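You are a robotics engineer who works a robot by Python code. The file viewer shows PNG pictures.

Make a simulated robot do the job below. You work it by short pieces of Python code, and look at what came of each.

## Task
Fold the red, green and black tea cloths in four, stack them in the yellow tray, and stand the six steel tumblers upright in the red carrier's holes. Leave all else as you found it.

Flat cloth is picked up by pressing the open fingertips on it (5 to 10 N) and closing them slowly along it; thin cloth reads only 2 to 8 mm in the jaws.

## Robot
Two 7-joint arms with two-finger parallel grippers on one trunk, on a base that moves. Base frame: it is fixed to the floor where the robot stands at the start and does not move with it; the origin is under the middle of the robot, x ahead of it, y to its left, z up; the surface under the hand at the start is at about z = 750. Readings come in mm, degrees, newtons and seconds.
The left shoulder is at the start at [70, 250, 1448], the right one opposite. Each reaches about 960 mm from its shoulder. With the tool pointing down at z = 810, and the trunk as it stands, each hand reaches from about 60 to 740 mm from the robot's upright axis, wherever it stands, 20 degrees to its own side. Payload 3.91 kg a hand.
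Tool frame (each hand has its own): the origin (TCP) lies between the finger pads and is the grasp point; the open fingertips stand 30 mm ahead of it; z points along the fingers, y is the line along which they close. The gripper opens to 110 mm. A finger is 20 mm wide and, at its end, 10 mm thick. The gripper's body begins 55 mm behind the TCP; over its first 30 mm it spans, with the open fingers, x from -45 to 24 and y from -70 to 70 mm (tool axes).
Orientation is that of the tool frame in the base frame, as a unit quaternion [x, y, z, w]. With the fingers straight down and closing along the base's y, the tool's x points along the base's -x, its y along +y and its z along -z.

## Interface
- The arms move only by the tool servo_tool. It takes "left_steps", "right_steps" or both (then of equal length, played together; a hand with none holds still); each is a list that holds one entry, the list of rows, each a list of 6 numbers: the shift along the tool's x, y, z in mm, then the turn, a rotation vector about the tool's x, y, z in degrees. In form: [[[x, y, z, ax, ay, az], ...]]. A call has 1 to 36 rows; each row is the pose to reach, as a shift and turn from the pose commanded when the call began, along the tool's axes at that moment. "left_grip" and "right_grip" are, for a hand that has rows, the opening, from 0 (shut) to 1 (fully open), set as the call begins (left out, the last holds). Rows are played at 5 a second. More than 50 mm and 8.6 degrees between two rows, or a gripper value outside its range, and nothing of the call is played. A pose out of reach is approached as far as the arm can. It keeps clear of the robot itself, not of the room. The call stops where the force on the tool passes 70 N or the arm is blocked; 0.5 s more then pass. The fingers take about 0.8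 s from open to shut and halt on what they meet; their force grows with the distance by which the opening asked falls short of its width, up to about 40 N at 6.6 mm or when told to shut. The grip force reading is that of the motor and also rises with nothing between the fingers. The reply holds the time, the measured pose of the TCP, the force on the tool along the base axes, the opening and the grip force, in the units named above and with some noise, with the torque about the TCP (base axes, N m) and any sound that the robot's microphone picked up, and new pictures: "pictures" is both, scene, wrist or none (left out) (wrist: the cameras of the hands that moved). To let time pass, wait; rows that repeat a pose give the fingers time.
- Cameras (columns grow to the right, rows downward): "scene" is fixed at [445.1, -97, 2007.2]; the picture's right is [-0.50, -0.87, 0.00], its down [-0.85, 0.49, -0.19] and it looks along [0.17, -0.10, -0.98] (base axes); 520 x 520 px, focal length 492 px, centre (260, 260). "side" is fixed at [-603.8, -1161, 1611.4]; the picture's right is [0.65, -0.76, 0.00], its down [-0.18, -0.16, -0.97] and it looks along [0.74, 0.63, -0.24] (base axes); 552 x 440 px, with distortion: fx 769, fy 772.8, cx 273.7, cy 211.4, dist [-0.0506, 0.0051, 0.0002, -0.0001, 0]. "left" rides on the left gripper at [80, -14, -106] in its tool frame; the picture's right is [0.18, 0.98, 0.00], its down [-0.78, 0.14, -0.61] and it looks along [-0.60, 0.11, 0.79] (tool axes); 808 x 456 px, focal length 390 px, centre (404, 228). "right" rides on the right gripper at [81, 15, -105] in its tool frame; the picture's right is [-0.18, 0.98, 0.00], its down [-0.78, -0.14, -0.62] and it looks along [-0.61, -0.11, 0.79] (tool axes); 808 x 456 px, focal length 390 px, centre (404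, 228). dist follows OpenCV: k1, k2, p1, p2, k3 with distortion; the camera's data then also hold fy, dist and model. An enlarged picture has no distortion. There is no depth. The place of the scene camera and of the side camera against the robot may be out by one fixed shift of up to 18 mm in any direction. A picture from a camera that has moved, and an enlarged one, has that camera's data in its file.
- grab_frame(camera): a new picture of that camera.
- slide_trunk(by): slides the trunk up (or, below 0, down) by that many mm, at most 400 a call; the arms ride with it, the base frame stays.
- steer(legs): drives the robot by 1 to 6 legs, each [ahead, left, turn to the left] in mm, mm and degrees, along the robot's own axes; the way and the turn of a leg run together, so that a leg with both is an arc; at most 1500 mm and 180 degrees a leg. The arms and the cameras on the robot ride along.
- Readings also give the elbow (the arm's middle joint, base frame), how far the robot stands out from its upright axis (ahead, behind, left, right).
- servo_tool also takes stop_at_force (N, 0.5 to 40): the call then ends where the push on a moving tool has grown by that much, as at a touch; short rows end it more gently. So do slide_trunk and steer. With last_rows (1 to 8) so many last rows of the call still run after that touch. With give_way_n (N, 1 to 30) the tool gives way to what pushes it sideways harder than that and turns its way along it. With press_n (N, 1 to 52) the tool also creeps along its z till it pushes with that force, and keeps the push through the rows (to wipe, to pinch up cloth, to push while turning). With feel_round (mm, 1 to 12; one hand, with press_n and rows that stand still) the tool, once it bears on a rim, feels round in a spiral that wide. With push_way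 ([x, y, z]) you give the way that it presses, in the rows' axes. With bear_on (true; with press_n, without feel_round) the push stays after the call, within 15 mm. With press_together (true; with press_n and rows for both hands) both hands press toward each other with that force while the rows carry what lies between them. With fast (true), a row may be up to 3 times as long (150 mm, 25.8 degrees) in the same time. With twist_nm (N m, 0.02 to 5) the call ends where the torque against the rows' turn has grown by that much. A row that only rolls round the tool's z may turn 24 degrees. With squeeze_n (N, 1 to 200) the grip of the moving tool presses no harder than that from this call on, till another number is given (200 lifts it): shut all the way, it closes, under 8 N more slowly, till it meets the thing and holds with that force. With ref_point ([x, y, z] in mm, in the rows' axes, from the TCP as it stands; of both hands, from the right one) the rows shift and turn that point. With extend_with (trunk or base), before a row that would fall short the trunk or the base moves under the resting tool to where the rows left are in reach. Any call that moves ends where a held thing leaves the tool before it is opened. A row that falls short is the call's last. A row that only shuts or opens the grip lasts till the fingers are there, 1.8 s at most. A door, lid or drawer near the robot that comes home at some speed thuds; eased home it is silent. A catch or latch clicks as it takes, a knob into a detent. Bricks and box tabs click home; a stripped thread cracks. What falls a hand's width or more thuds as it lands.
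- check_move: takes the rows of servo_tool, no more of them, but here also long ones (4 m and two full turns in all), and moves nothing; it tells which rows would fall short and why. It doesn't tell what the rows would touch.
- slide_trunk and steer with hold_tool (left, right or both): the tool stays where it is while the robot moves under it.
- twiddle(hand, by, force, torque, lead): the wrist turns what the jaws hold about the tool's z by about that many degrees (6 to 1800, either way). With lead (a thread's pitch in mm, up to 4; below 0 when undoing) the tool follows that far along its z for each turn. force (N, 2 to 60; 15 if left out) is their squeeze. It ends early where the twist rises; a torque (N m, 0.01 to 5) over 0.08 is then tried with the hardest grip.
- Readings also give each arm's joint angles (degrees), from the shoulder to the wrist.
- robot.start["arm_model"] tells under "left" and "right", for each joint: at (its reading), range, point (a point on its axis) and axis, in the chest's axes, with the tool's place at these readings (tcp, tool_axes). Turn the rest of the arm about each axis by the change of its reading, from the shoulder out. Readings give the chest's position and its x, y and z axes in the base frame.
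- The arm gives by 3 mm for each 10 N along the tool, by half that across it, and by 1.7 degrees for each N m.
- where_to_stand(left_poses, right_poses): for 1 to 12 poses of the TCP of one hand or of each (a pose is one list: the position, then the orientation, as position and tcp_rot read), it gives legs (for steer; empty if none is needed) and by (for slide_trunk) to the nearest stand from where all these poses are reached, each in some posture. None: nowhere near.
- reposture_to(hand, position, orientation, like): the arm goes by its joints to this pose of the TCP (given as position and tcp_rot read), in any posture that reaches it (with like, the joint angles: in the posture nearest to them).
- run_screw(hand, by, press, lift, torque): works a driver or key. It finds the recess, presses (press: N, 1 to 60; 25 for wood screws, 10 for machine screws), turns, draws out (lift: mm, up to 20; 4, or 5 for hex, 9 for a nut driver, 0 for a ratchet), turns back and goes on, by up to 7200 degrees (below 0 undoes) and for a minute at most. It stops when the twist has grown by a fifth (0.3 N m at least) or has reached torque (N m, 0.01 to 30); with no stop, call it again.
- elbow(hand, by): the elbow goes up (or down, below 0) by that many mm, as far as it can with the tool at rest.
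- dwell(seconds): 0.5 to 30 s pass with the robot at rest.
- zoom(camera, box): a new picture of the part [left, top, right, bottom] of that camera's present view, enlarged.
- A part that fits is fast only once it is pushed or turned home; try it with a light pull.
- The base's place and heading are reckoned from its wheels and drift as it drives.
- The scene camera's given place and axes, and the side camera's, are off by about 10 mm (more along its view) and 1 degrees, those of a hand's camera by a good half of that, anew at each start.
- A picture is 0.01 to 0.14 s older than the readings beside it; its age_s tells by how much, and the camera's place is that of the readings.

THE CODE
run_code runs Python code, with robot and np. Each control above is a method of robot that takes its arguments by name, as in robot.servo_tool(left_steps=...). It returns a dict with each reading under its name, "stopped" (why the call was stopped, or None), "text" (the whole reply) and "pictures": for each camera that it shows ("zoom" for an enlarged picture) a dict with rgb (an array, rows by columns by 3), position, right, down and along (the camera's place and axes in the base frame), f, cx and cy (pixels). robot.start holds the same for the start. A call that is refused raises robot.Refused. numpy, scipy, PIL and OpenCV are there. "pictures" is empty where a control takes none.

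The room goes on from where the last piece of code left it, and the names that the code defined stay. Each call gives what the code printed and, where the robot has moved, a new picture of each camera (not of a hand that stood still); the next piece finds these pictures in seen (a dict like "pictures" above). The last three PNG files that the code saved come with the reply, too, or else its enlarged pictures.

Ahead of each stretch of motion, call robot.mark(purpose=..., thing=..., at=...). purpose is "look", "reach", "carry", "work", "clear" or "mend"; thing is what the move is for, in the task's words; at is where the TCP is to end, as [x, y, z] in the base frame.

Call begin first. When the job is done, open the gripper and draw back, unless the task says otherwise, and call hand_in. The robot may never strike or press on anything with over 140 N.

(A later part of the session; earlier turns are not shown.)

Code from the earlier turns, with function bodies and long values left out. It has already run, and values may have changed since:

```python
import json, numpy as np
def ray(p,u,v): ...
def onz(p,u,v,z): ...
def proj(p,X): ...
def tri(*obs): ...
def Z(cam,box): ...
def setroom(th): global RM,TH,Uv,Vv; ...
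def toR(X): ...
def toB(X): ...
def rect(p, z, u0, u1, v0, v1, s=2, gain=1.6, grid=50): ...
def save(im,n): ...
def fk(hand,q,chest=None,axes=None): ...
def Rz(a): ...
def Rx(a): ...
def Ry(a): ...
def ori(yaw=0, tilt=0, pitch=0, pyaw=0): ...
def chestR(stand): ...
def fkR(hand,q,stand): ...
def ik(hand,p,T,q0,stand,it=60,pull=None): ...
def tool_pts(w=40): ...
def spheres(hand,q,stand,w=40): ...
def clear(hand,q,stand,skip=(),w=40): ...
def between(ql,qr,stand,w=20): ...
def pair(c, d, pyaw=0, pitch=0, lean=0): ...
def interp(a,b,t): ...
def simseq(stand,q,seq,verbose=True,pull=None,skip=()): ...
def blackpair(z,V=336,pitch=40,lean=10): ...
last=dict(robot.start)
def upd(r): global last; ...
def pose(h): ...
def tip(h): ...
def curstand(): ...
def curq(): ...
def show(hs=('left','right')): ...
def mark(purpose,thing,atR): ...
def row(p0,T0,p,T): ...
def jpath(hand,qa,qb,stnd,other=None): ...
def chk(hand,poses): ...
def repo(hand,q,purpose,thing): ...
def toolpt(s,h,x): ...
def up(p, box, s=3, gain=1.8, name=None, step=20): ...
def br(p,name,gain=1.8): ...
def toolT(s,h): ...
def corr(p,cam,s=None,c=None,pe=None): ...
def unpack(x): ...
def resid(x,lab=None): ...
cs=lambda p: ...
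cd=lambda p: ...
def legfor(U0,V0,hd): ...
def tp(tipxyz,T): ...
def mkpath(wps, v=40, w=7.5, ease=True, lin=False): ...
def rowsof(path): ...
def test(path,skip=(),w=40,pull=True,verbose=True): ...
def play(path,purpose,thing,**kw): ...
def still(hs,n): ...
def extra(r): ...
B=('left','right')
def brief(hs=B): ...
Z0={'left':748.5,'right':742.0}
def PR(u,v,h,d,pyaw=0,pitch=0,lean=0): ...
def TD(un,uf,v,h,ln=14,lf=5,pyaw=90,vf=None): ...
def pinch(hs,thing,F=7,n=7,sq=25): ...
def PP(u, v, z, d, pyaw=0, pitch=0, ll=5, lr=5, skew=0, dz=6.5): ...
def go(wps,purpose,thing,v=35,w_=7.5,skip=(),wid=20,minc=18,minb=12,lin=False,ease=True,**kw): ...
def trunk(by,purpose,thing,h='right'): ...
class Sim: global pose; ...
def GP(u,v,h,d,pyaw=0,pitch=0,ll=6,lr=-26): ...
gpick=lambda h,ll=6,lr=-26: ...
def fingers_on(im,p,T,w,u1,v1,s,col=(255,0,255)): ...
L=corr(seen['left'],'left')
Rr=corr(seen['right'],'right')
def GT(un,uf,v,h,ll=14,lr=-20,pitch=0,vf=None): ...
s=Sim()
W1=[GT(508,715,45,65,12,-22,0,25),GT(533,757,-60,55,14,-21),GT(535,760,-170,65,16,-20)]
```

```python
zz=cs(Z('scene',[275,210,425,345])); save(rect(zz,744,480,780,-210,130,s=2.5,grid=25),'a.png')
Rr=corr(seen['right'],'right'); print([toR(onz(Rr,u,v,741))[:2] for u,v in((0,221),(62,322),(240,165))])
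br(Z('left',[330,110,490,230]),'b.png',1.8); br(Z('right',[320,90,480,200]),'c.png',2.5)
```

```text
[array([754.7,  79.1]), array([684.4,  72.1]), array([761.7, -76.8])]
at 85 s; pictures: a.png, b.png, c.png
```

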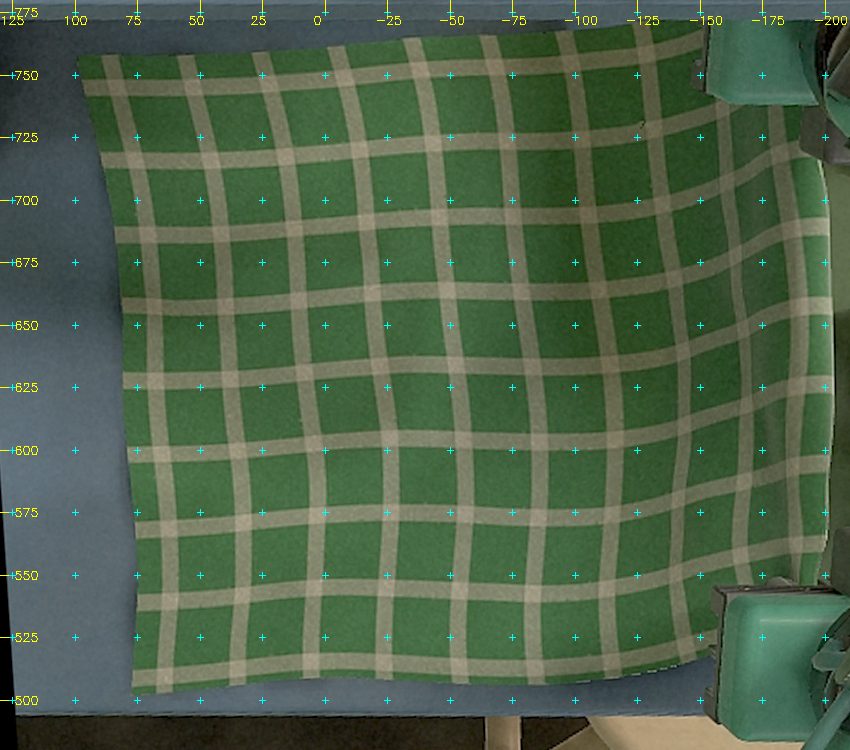

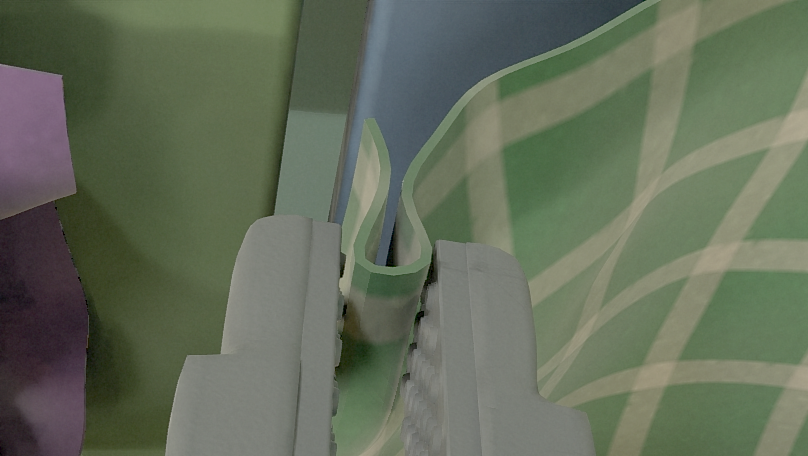

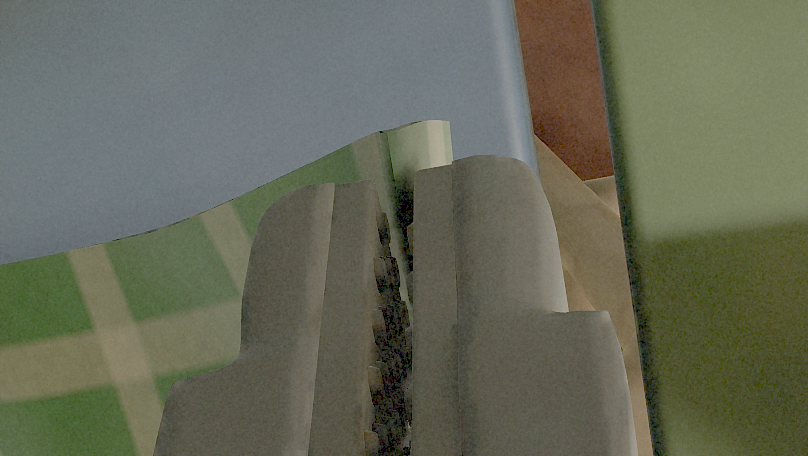

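```python
W2=[GT(529,754,-100,85,15,-22,0,-96),GT(522,748,-25,66,14,-23,-4,-15),GT(519,745,22,30,13,-24,-7,36),GT(519,745,41,12,13,-24,-8,54)]
r=go(W2,'work','green tea cloth',v=20,wid=6); show()
br(Z('scene',[275,210,425,345]),'a.png',1.6)
```

```text
rows 14 err 0 between (48, 'body', 'fore', 4) {'left': ([3, 10, -23, 104, 16, -89, 12], [(86, 'table', 'body', 13), (155, 'black', 'fore', 13)]), 'right': ([50, -18, -61, 29, 11, -70, -115], [(25, 'shelf', 'fore', 3), (32, 'shelfR', 'fore', 3)])} every row is in reach
t 89.3 stopped None stand [  84.4 -199.1   14.8 1298.2]
  left tip [517.8  41.3 761.3] z [0.23, -0.13, -0.96] F [ 1.   0.6 -0.4] w 8.8 gf 22.7 q [  3  10 -23 105  16 -89  12] el [105. 130. 905.] [(89, 'table', 'body'), (155, 'black', 'fore')]
  right tip [744.8  54.3 752.7] z [0.4, -0.13, -0.91] F [-0.6  0.1  1.1] w 2.0 gf 40.0 q [  50  -17  -62   30   12  -71 -114] el [ 464. -219. 1066.] [(41, 'carrier', 'finger'), (58, 'handle', 'cam')]
at 89 s; pictures: scene, right, left, side, a.png
```

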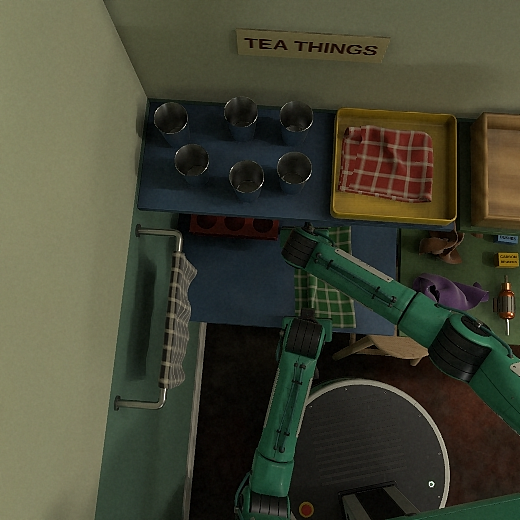

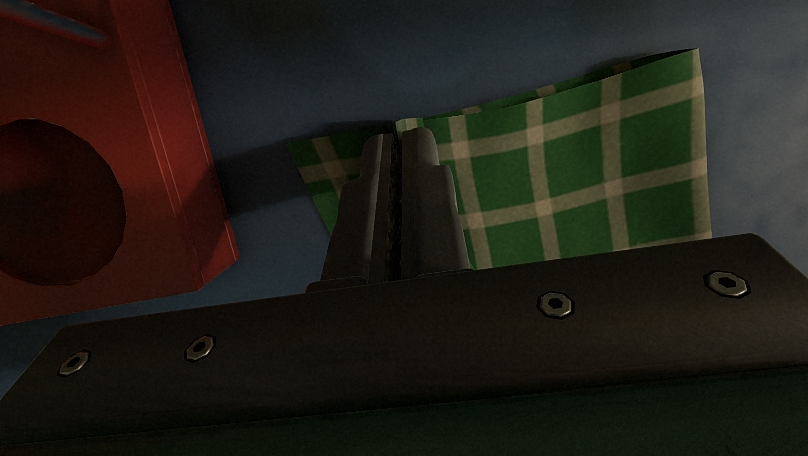

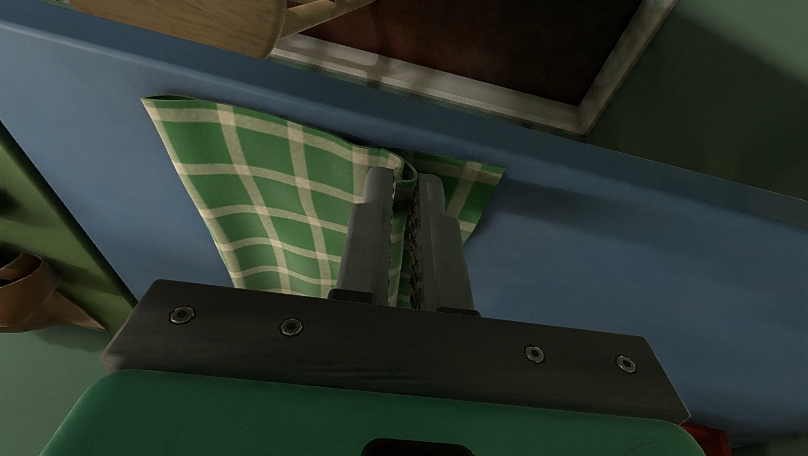

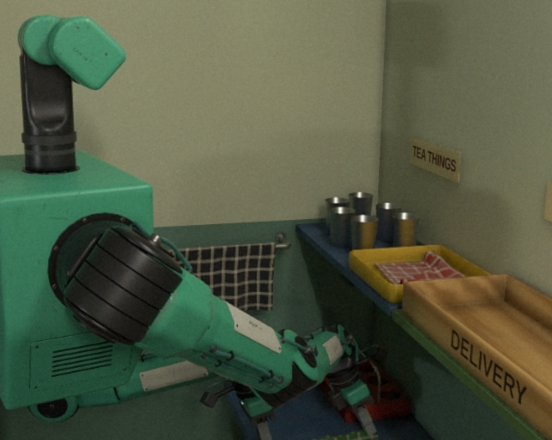

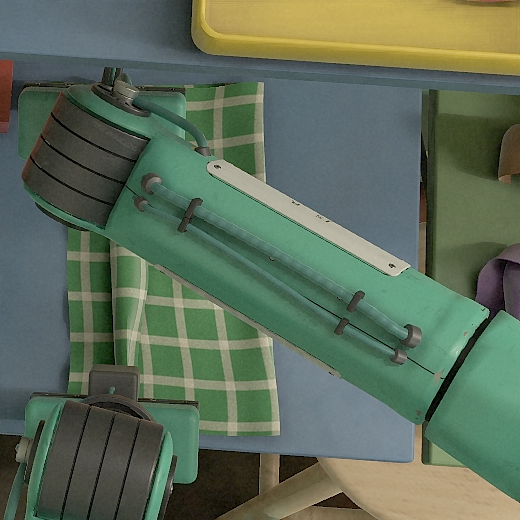

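```python
W3=[GT(519,745,44,13,13,-24,-7,57),GT(519,745,58,15,13,-24,-1,71),GT(519,744,74,22,13,-24,5,84),GT(519,740,78,45,13,-24,8,86)]
r=go(W3,'clear','green tea cloth',v=12,w_=4,wid=30,minc=8,left_grip=0.27,right_grip=0.27); show()
```

```text
rows 7 err 0 between (58, 'body', 'fore', 0) {'left': ([7, 12, -28, 108, 3, -98, 14], [(90, 'table', 'body', 0), (155, 'black', 'fore', 0)]), 'right': ([46, -10, -58, 48, 14, -67, -111], [(23, 'carrier', 'finger', 4), (48, 'handle', 'finger', 4)])} every row is in reach
t 91.2 stopped None stand [  84.5 -198.8   14.8 1298.1]
  left tip [519.7  78.2 792.7] z [0.22, 0.13, -0.97] F [0.  0.  0.1] w 29.9 gf 0.1 q [  7  12 -28 109   4 -98  14] el [125. 149. 911.] [(121, 'table', 'body'), (152, 'black', 'fore')]
  right tip [740.1  85.5 785.3] z [0.4, 0.12, -0.91] F [-0.3 -0.2 -0.5] w 29.9 gf 0.2 q [  47  -10  -58   48   14  -68 -111] el [ 470. -264. 1038.] [(21, 'carrier', 'finger'), (47, 'handle', 'finger')]
at 91 s; pictures: scene, right, left, side
```

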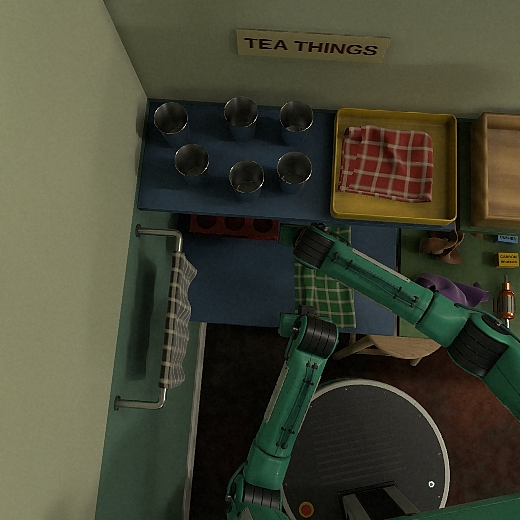

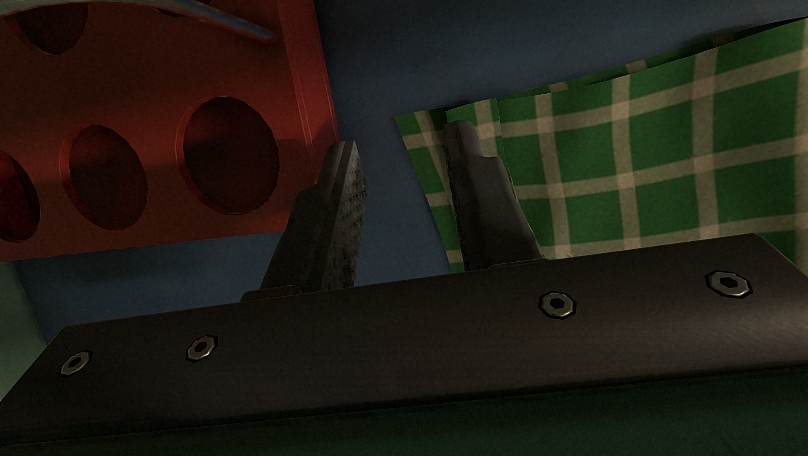

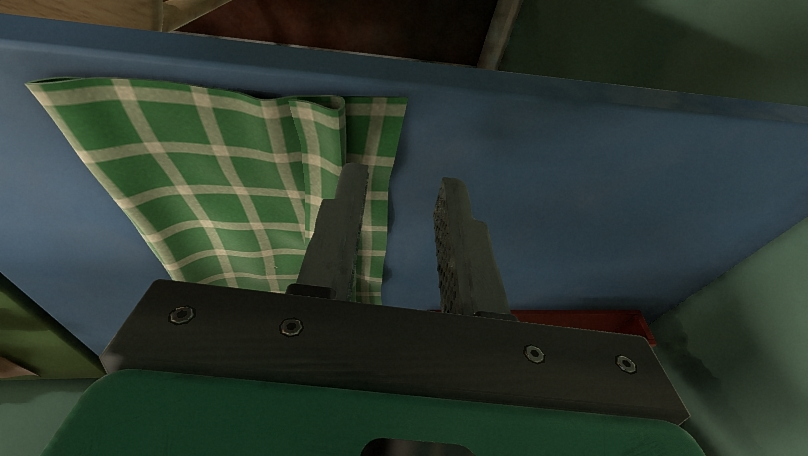

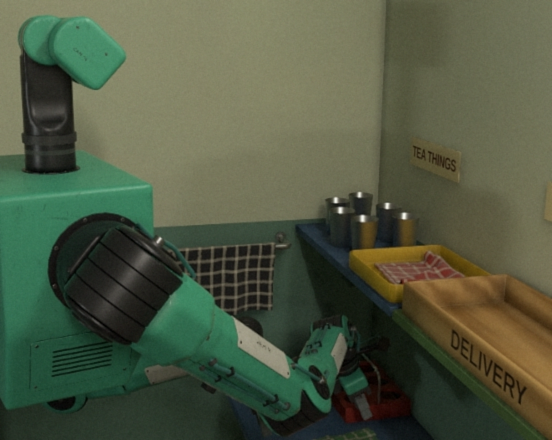

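```python
e1=Z('left',[230,70,450,310]); e2=Z('right',[380,70,600,270]); e3=Z('scene',[280,220,380,335])
br(e1,'a.png',1.8); br(e2,'b.png',2.4); save(rect(cs(e3),746,480,780,-110,130,s=2.5,grid=25),'c.png')
```

```text
at 91 s; pictures: a.png, b.png, c.png
```

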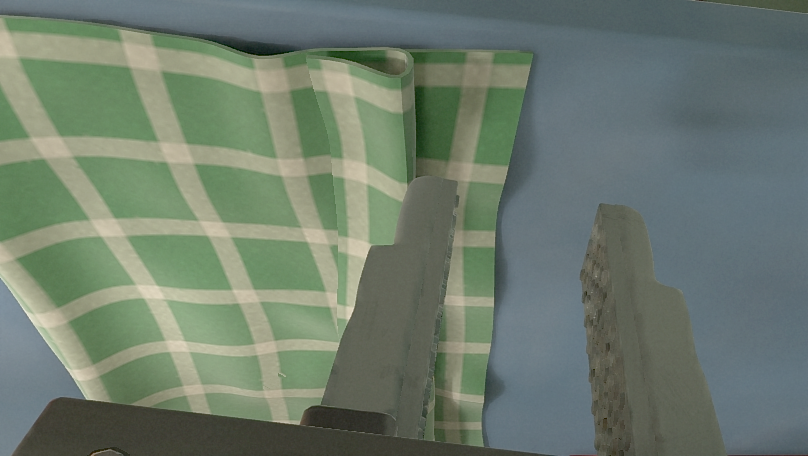

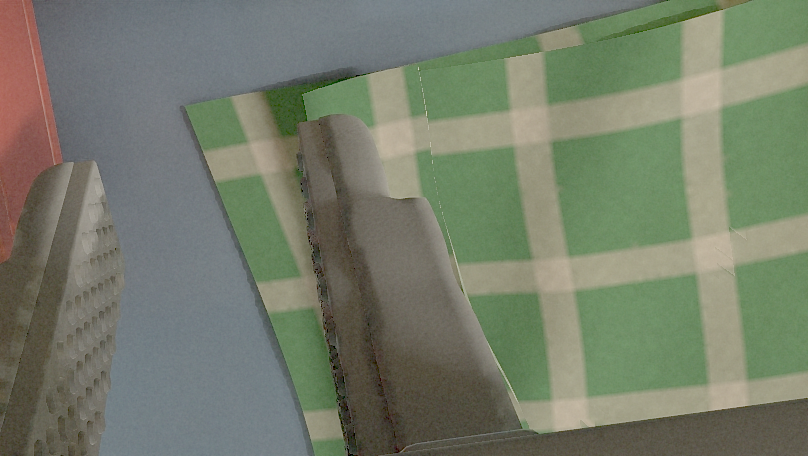

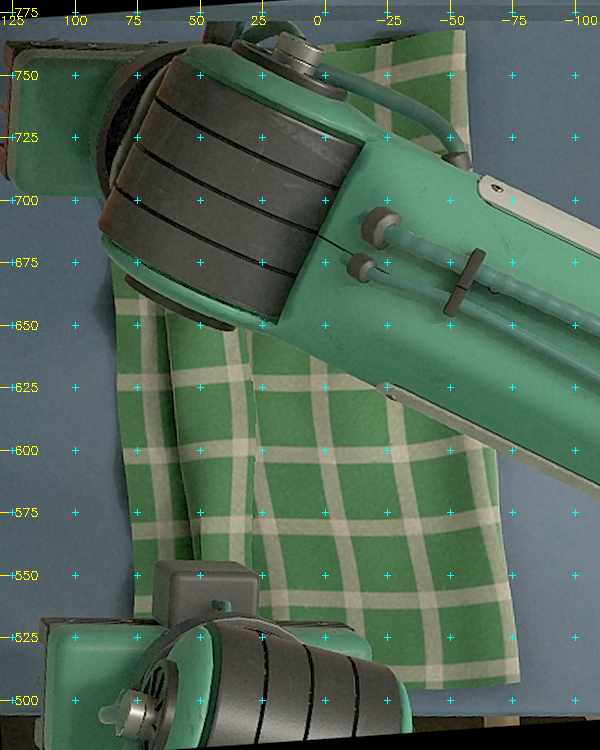

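```python
Rr=corr(e2,'right'); print('far end: free edge',toR(onz(Rr,420,68,743))[:2],toR(onz(Rr,455,260,743))[:2],toR(onz(Rr,522,425,743))[:2],'roll',toR(onz(Rr,303,93,745))[:2],'bottom',toR(onz(Rr,186,105,740))[:2])
def SS(ul,vl,hl,ur,vr,hr,ll=12,lr=25,py=0):
    return {'left':tp((ul,vl,Z0['left']+hl),ori(-90,ll,0,py)),'right':tp((ur,vr,Z0['right']+hr),ori(90,lr,0,py))}
W=[{'left':tp((560,85,800),ori(-90,13,3,55)),'right':tp((690,-10,795),ori(90,-2,3,55))},SS(632,27,26,632,-33,28,12,25,2)]
r=go(W,'mend','green tea cloth',v=28,wid=90,minc=10,left_grip=1,right_grip=1,markhand='left'); show()
```

```text
far end: free edge [755.   50.4] [717.8  47.6] [682.3  37.8] roll [754.2  72.6] bottom [756.1  96.9]
rows 15 err 0 between (33, 'body', 'body', 14) {'left': ([33, 14, -44, 77, 43, -89, -65], [(55, 'black', 'fore', 12), (75, 'shelf', 'fore', 12)]), 'right': ([19, -4, -23, 81, 24, -85, -53], [(15, 'carrier', 'finger', 0), (45, 'handle', 'finger', 0)])} every row is in reach
t 94.6 stopped None stand [  84.7 -199.3   14.8 1297.8]
  left tip [631.9  27.  774.9] z [0.01, -0.2, -0.98] F [ 0.5  0.1 -0.6] w 110.2 gf 0.0 q [ 34  15 -44  78  43 -89 -65] el [281. 204. 981.] [(54, 'black', 'upper'), (68, 'shelf', 'fore')]
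  right tip [631.9 -32.8 770.2] z [-0.01, 0.42, -0.91] F [0.2 0.4 0.1] w 110.2 gf 0.0 q [ 18  -4 -22  82  23 -85 -53] el [ 340. -353.  926.] [(87, 'shelf', 'fore'), (94, 'shelfR', 'fore')]
at 95 s; pictures: scene, right, left, side
```

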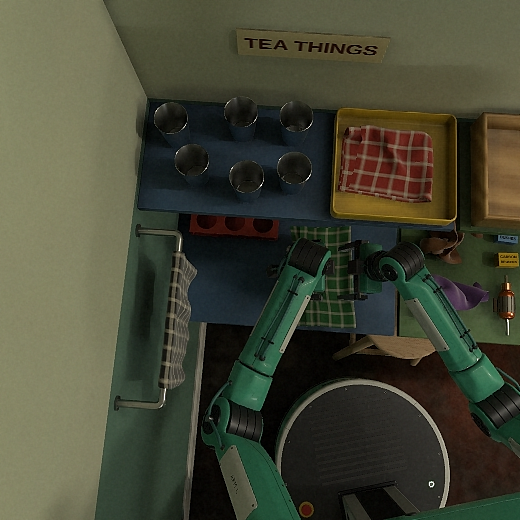

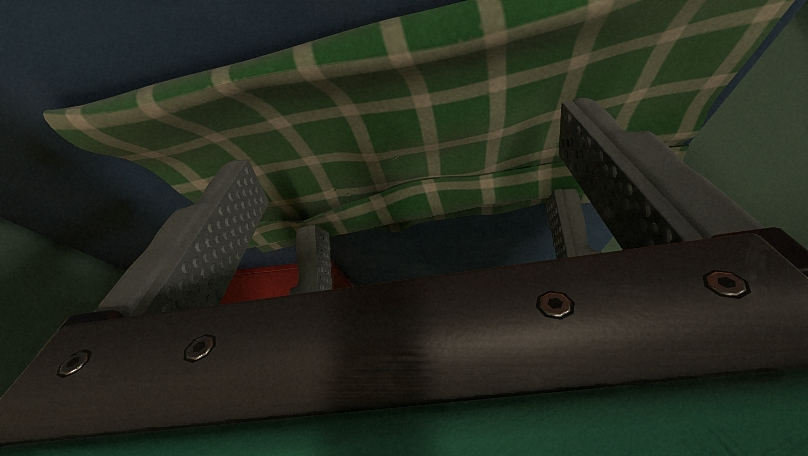

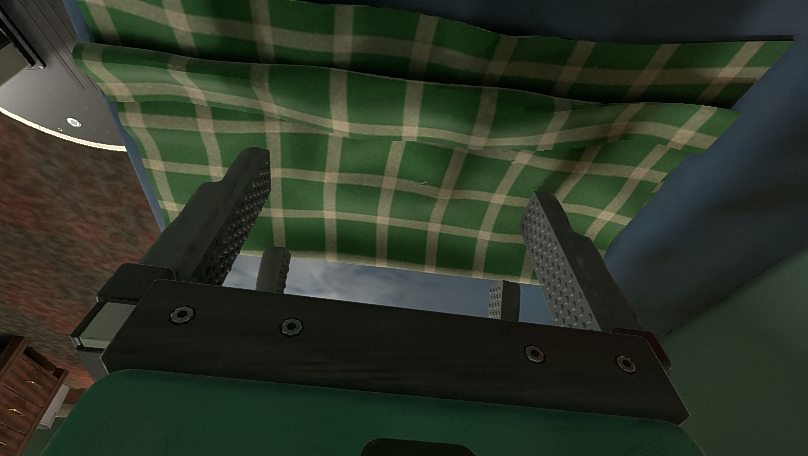

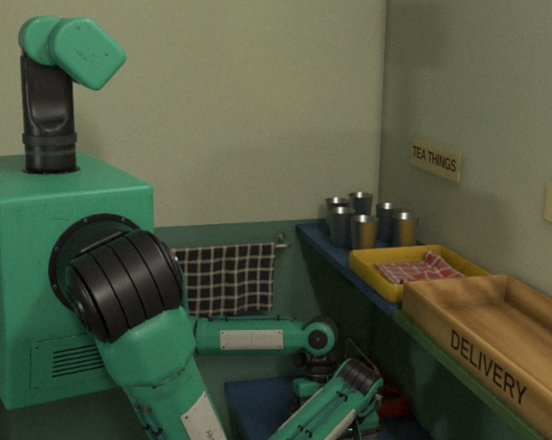

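```python
L=corr(seen['left'],'left')
ia=rect(L,753,490,780,-70,110,s=2.8,gain=1.8,grid=20); fingers_on(ia,*pose('left'),110,780,110,2.8); save(ia,'a.png')
```

```text
at 95 s; pictures: a.png
```

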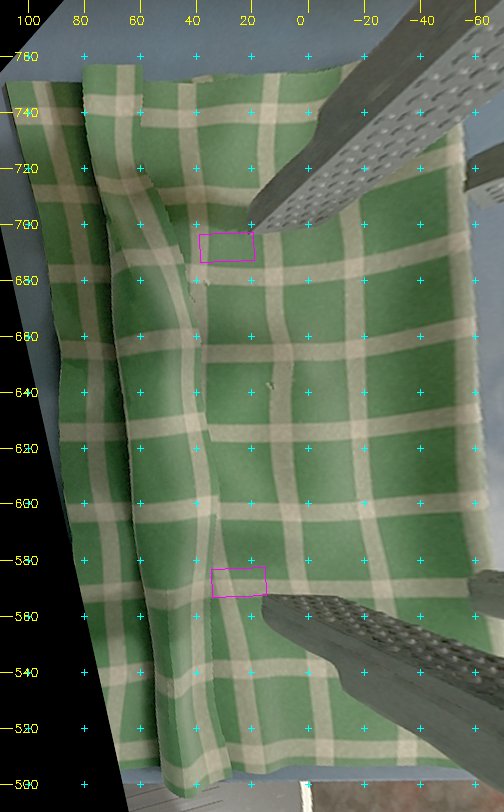

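```python
r=go([SS(632,36,10,632,-30,10,12,25,5)],'mend','green tea cloth',v=12,wid=110,minc=8,minb=8,markhand='left'); 
r=upd(robot.servo_tool(**still(B,6),press_n=4)); brief()
if min(last[h+'_wrist_force'][2] for h in B)<2.2: r=upd(robot.servo_tool(**still(B,3),press_n=4)); brief()
p,T=pose('left'); dv=Rz(5)@np.array([0,1.,0])
mark('mend','green tea cloth',p+dv*50)
r=upd(robot.servo_tool(left_steps=[[row(p,T,p+dv*x,T) for x in(4,10,16,22,28,34,40,46,50)]],right_steps=[[[0]*6]*9],press_n=3.5)); brief()
```

```text
rows 2 err 0 between (36, 'body', 'body', 0) {'left': ([33, 15, -44, 76, 43, -87, -64], [(57, 'black', 'fore', 1), (77, 'carrier', 'finger', 1)]), 'right': ([19, -4, -23, 77, 25, -83, -57], [(77, 'table', 'body', 1), (107, 'shelf', 'fore', 1)])} every row is in reach
   l tip[631.6  34.  751.6] F[0.6 1.4 3.6] w110.2 gf0.0 | r tip[631.4 -26.6 745.4] F[-0.7 -0.5  4.2] w110.2 gf0.1 None
   l tip[628.7  79.8 751.3] F[ 0.5 -5.5  7.4] w110.2 gf0.1 | r tip[631.2 -23.7 745.2] F[-0.5  4.   6.1] w110.2 gf0.0 None
at 100 s; pictures: scene, right, left, side
```

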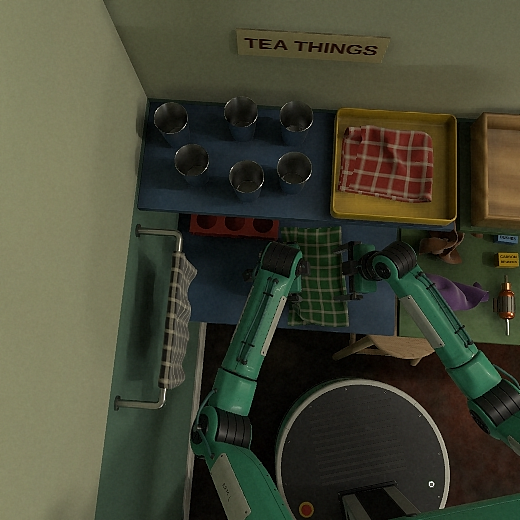

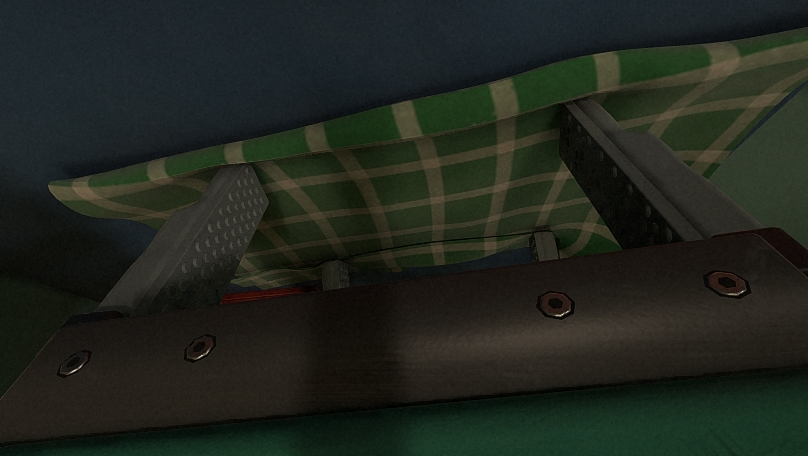

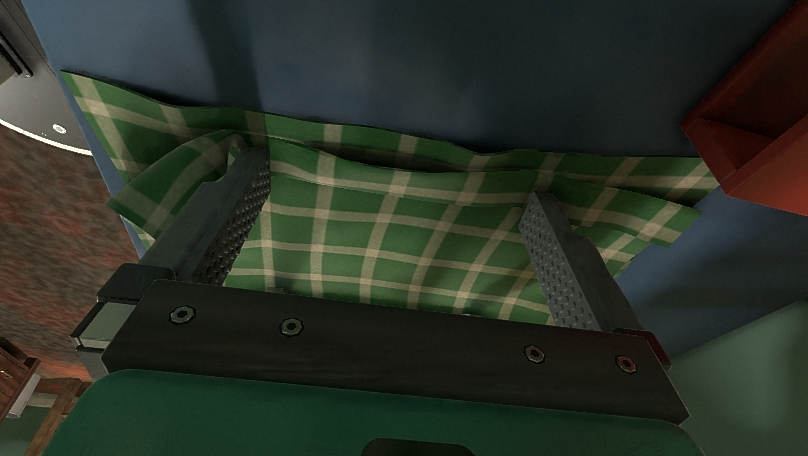

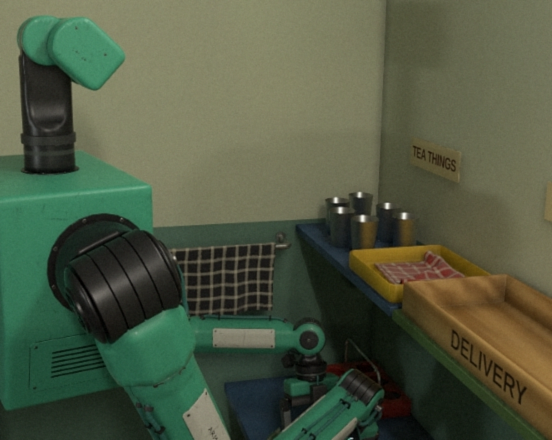

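```python
e1=Z('left',[40,40,420,280]); e2=Z('left',[400,100,780,300]); e3=Z('scene',[265,215,385,340])
br(e1,'a.png',1.8); br(e2,'b.png',2.0); save(rect(cs(e3),746,480,780,-90,150,s=2.5,grid=25),'c.png')
```

```text
at 100 s; pictures: a.png, b.png, c.png
```

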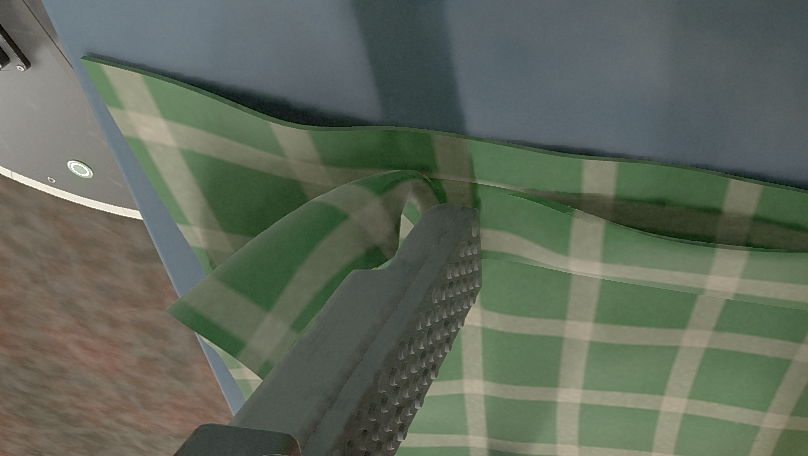

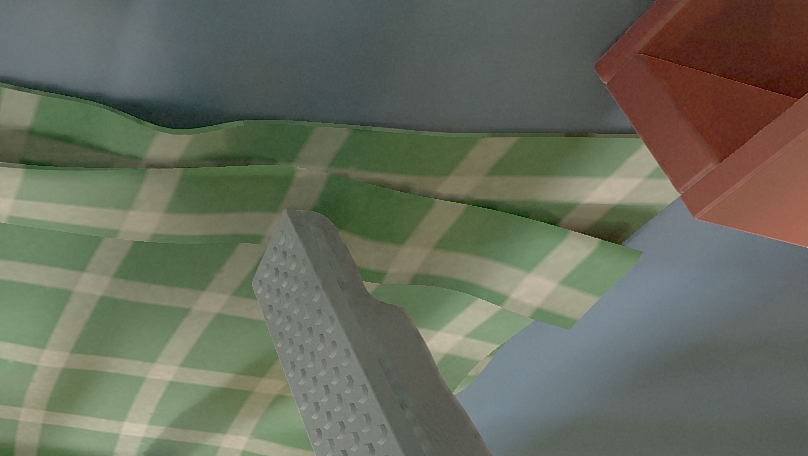

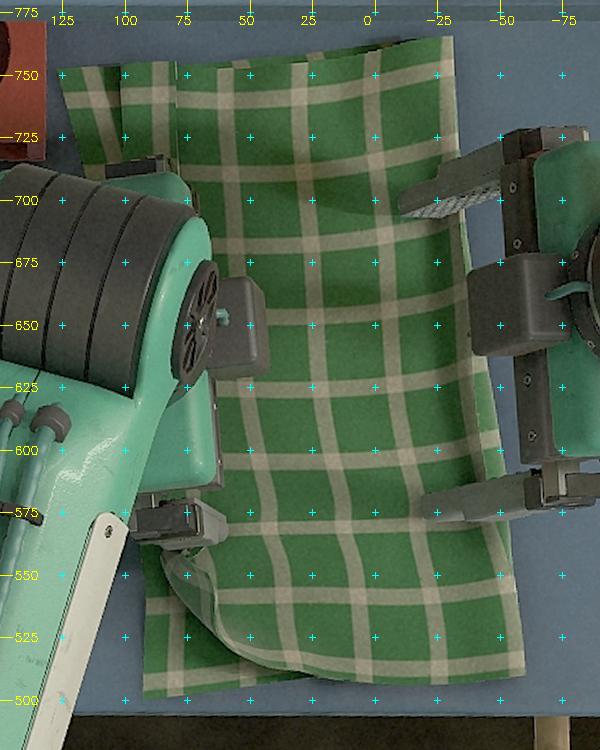

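```python
p,T=pose('left'); zup=np.array([0,0,1.])
mark('mend','green tea cloth',p+dv*32+zup*12)
rows=[row(p,T,p+dv*x+zup*z_,T) for x,z_ in((-1,2.9),(4,2.9),(10,2.9),(16,2.9),(22,2.9),(28,3.2),(32,8),(33,18))]
r=upd(robot.servo_tool(left_steps=[rows])); brief()
```

```text
l tip[624.4 116.4 765.4] F[ 0.5  0.1 -0.5] w110.2 gf0.2 | r tip[631.1 -24.3 745.3] F[0.3 1.5 4.9] w109.8 gf0.0 None
at 102 s; pictures: scene, left, side
```

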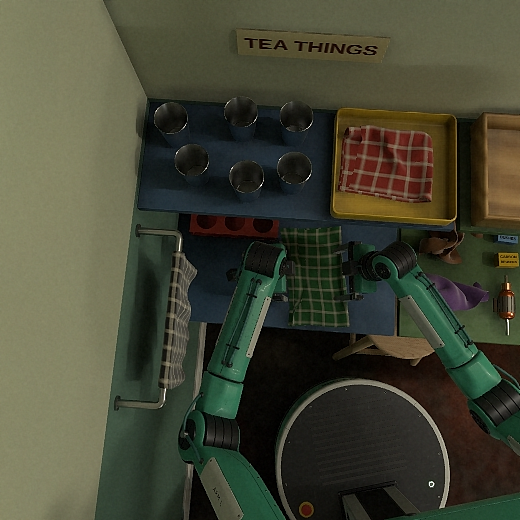

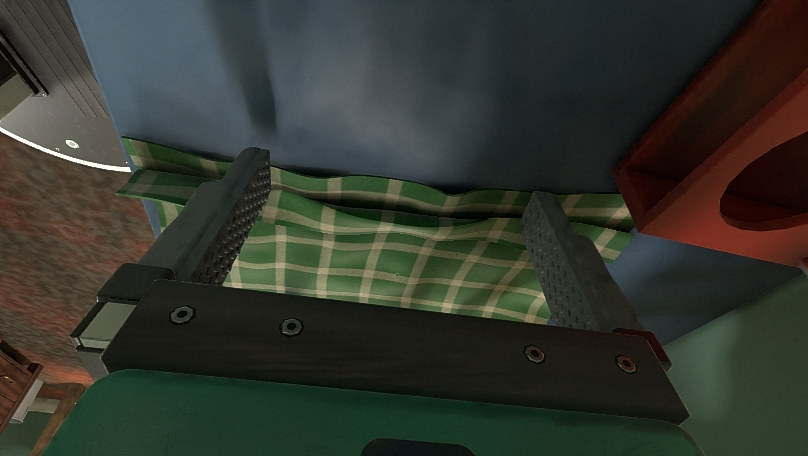

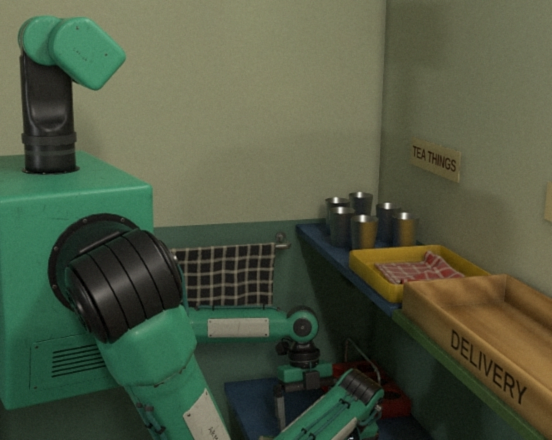

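```python
e1=Z('left',[100,100,400,290]); e2=Z('left',[360,140,660,300]); e3=Z('scene',[265,215,385,340])
br(e1,'a.png',1.8); br(e2,'b.png',2.0); save(rect(cs(e3),746,480,780,-90,150,s=2.5,grid=25),'c.png')
```

```text
at 102 s; pictures: a.png, b.png, c.png
```

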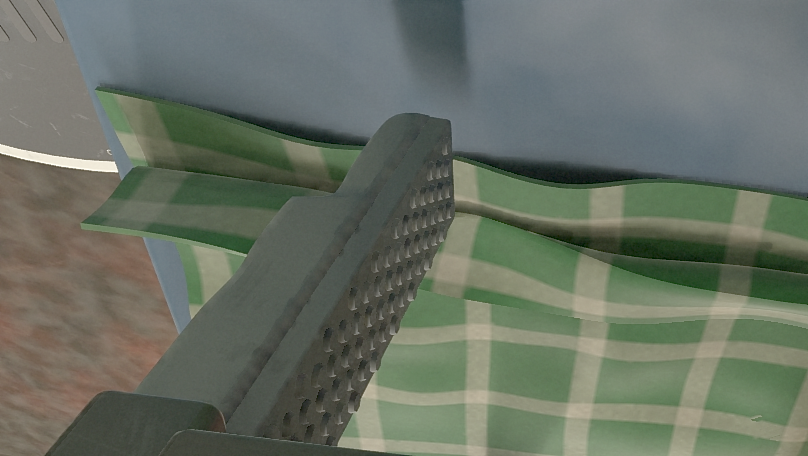

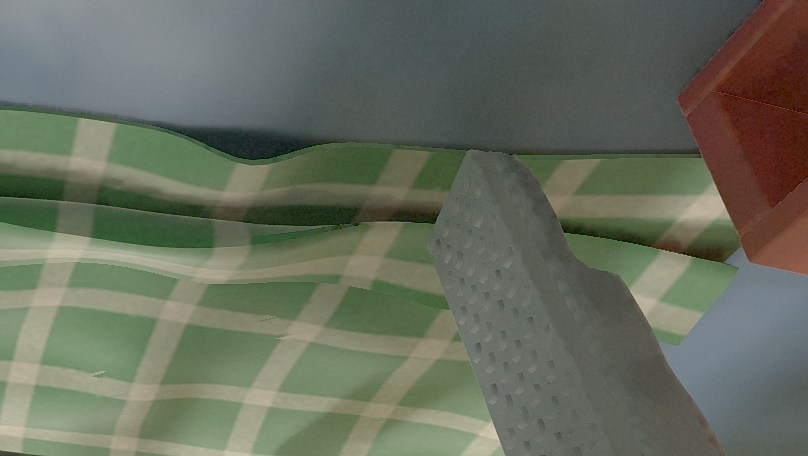

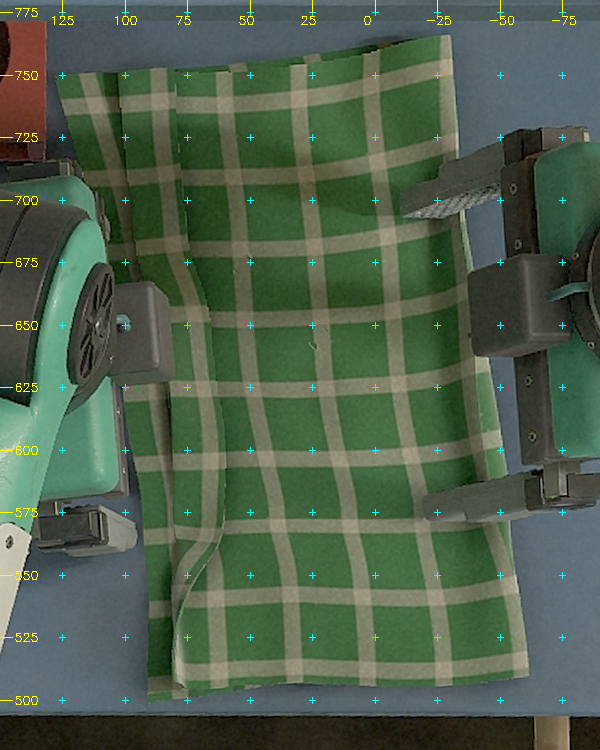

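```python
LN=20
def PL(u,ve,ze,py=0): 
    T=ori(-90,LN,0,py); return {'left':tp(np.array([u,ve,ze])-10*T[:,0],T)}
r=go([PL(585,105,785),PL(530,72,785),PL(526,69,768),PL(526,68,753)],'mend','green tea cloth',v=25,wid=10,left_grip=0,squeeze_n=10); show(('left',))
```

```text
rows 7 err 0 between (72, 'body', 'body', 6) {'left': ([20, 26, -39, 93, 51, -86, -69], [(13, 'black', 'fore', 1), (72, 'rail', 'fore', 1)])} every row is in reach
NOT PLAYED
t 102.2 stopped None stand [  84.1 -199.    14.8 1297.7]
  left tip [624.4 116.4 765.4] z [0.02, -0.21, -0.98] F [ 0.5  0.1 -0.5] w 110.2 gf 0.2 q [ 33  22 -40  77  47 -87 -70] el [257. 246. 990.] [(15, 'black', 'fore'), (60, 'carrier', 'finger')]
at 102 s; pictures: scene, side
```

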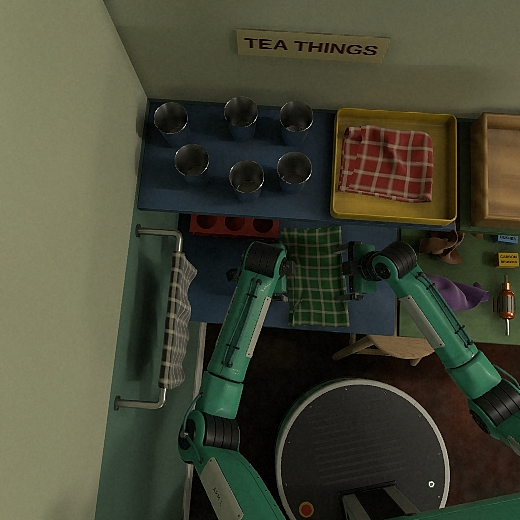

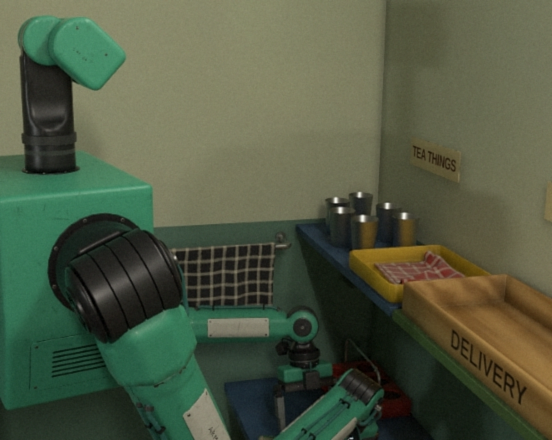

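```python
mark('mend','green tea cloth',pose('left')[0])
r=upd(robot.elbow(hand='left',by=-35)); show(('left',))
r=go([PL(585,105,785),PL(530,72,785),PL(526,69,768),PL(526,68,753)],'mend','green tea cloth',v=25,wid=10,left_grip=0,squeeze_n=10); show(('left',))
```

```text
t 103.2 stopped None stand [  84.  -199.4   14.8 1297.3]
  left tip [624.9 116.  765.2] z [0.02, -0.21, -0.98] F [ 0.4  0.1 -0.5] w 110.2 gf 0.0 q [ 27  13 -24  77  34 -94 -78] el [250. 187. 956.] [(60, 'black', 'fore'), (60, 'carrier', 'finger')]
rows 7 err 0 between (72, 'body', 'body', 6) {'left': ([13, 15, -23, 93, 39, -96, -79], [(59, 'black', 'fore', 1), (85, 'shelf', 'fore', 1)])} every row is in reach
t 105.1 stopped None stand [  83.6 -199.5   14.8 1297.4]
  left tip [525.4  58.4 755.8] z [0.0, -0.34, -0.94] F [ 0.9  0.5 -0.9] w 86.0 gf 0.1 q [ 13  16 -23  94  39 -96 -79] el [158. 182. 924.] [(87, 'black', 'fore'), (88, 'table', 'body')]
at 106 s; pictures: scene, left, side
```

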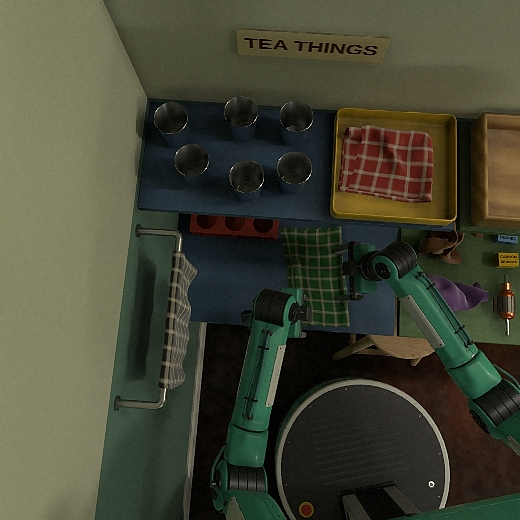

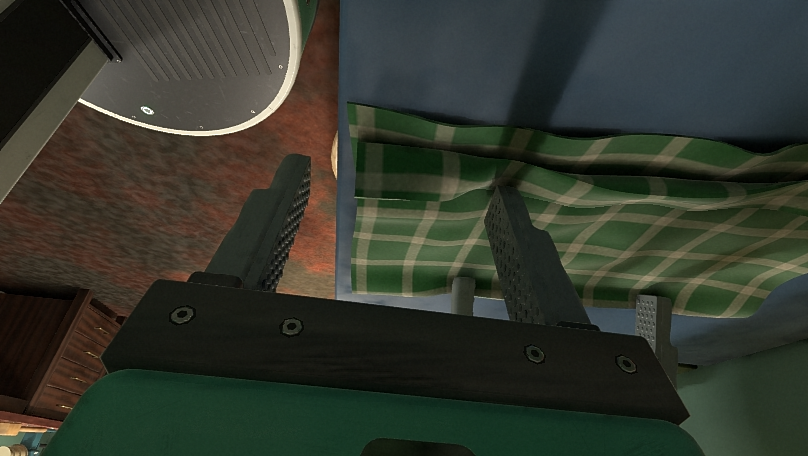

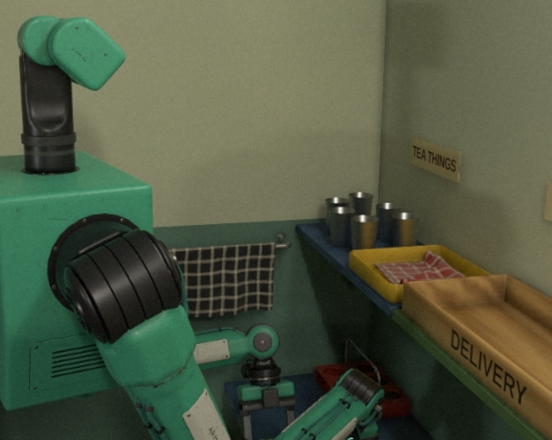

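```python
e1=Z('left',[320,85,600,245]); e3=Z('scene',[265,215,385,340])
br(e1,'a.png',1.8); save(rect(cs(e3),746,480,780,-90,150,s=2.5,grid=25),'c.png')
L=corr(e1,'left')
for zz in(750,755,770): print(zz,[toR(onz(L,u,v,zz))[:2] for u,v in((84,50),(110,168),(103,324))])
```

```text
750 [array([498. ,  94.2]), array([502.3,  74.7]), array([503.2,  38.5])]
755 [array([498.6,  98.5]), array([502.7,  79.8]), array([503.5,  45.3])]
770 [array([500.3, 111.3]), array([503.9,  95.3]), array([504.6,  65.6])]
at 108 s; pictures: a.png, c.png
```

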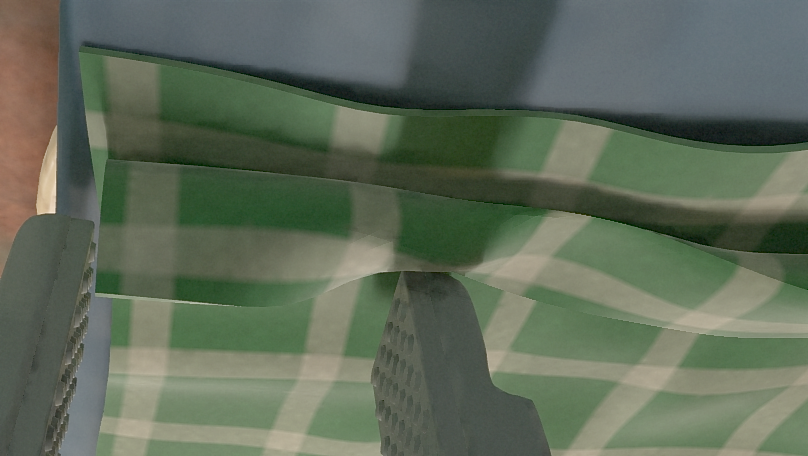

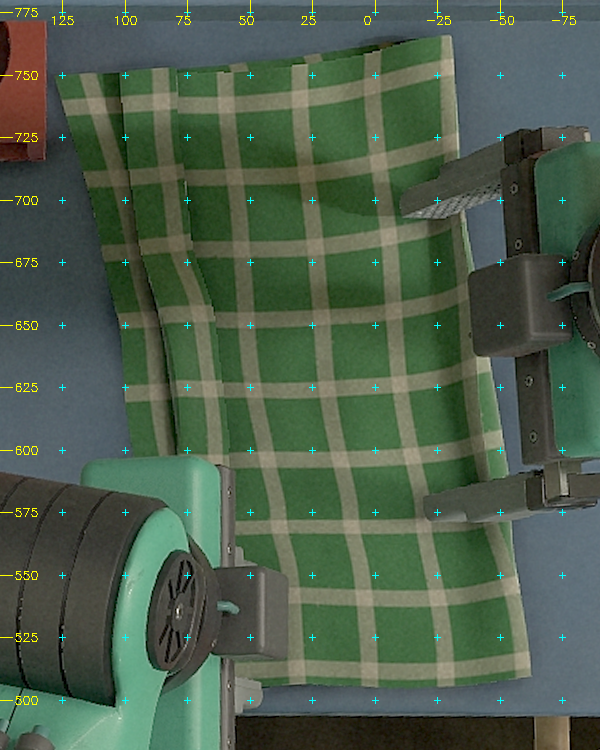

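```python
r=go([PL(526,64,760),PL(524,51,757)],'mend','green tea cloth',v=10,wid=86)
mark('mend','green tea cloth',pose('left')[0])
r=upd(robot.servo_tool(**still(('left',),3),left_grip=0.02,squeeze_n=200)); brief(('left',))
if last['left_width']<8:
    r=go([PL(522,60,753),PL(522,72,752.5),PL(524,84,752.5),PL(545,86,752.5),PL(570,85,752.5)],'mend','green tea cloth',v=7,wid=4); brief(('left',))
e3=Z('scene',[265,215,385,340]); save(rect(cs(e3),746,480,780,-90,150,s=2.5,grid=25),'c.png')
```

```text
rows 4 err 0 between (55, 'finger', 'finger', 3) {'left': ([13, 14, -24, 94, 38, -96, -77], [(89, 'black', 'fore', 0), (89, 'table', 'body', 0)])} every row is in reach
   l tip[523.8  41.9 761.9] F[ 0.9  0.3 -0.6] w8.2 gf0.2 None
at 111 s; pictures: scene, left, side, c.png
```

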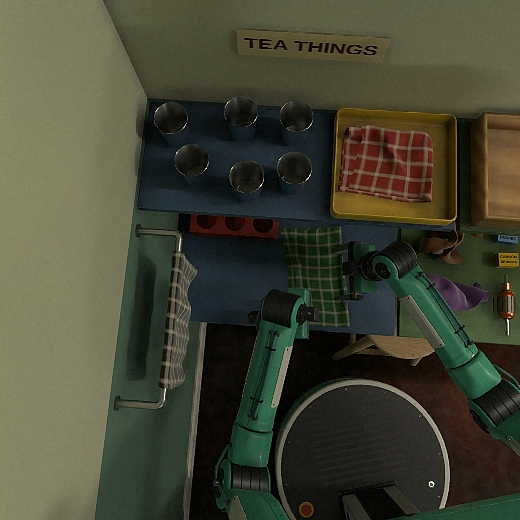

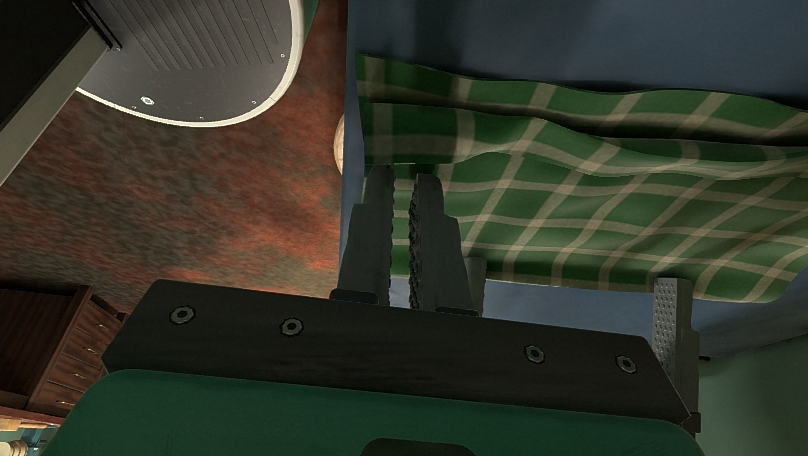

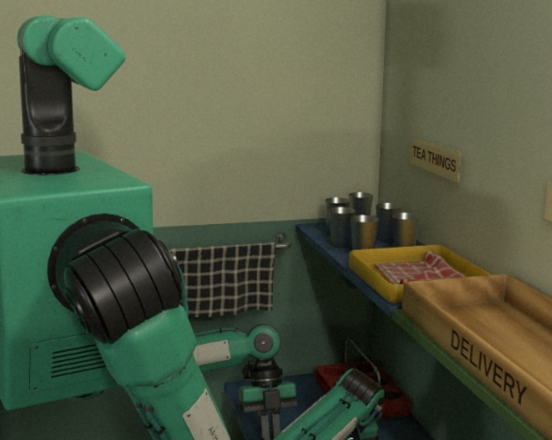

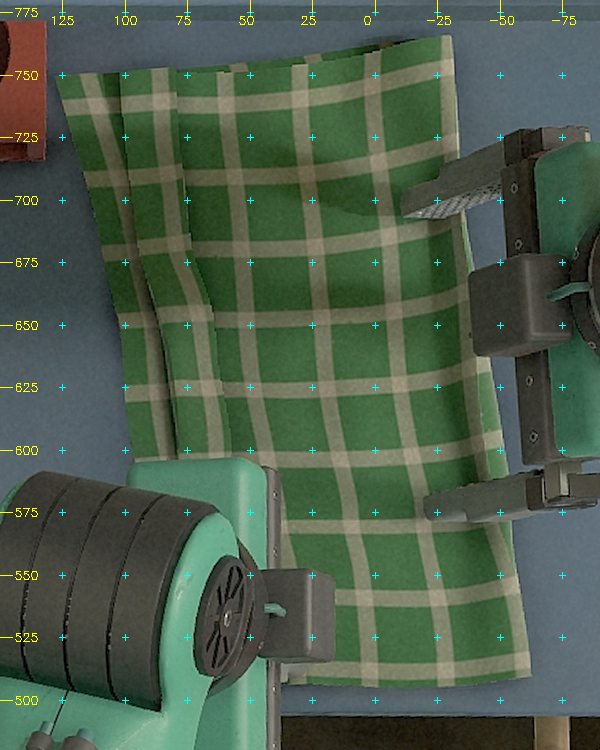

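```python
r=go([PL(516,58,753),PL(515,72,752.5),PL(518,84,752.5),PL(540,86,752.5),PL(562,85,752.5)],'mend','green tea cloth',v=8,wid=4); brief(('left',))
e3=Z('scene',[265,215,385,340]); save(rect(cs(e3),746,480,780,-90,150,s=2.5,grid=25),'c.png')
```

```text
rows 12 err 0 between (59, 'body', 'body', 0) {'left': ([18, 15, -23, 86, 40, -95, -81], [(73, 'black', 'fore', 10), (85, 'table', 'body', 10)])} every row is in reach
   l tip[562.5  75.7 754.7] F[ 0.6  0.3 -0.8] w2.0 gf0.1 None
at 114 s; pictures: scene, left, side, c.png
```

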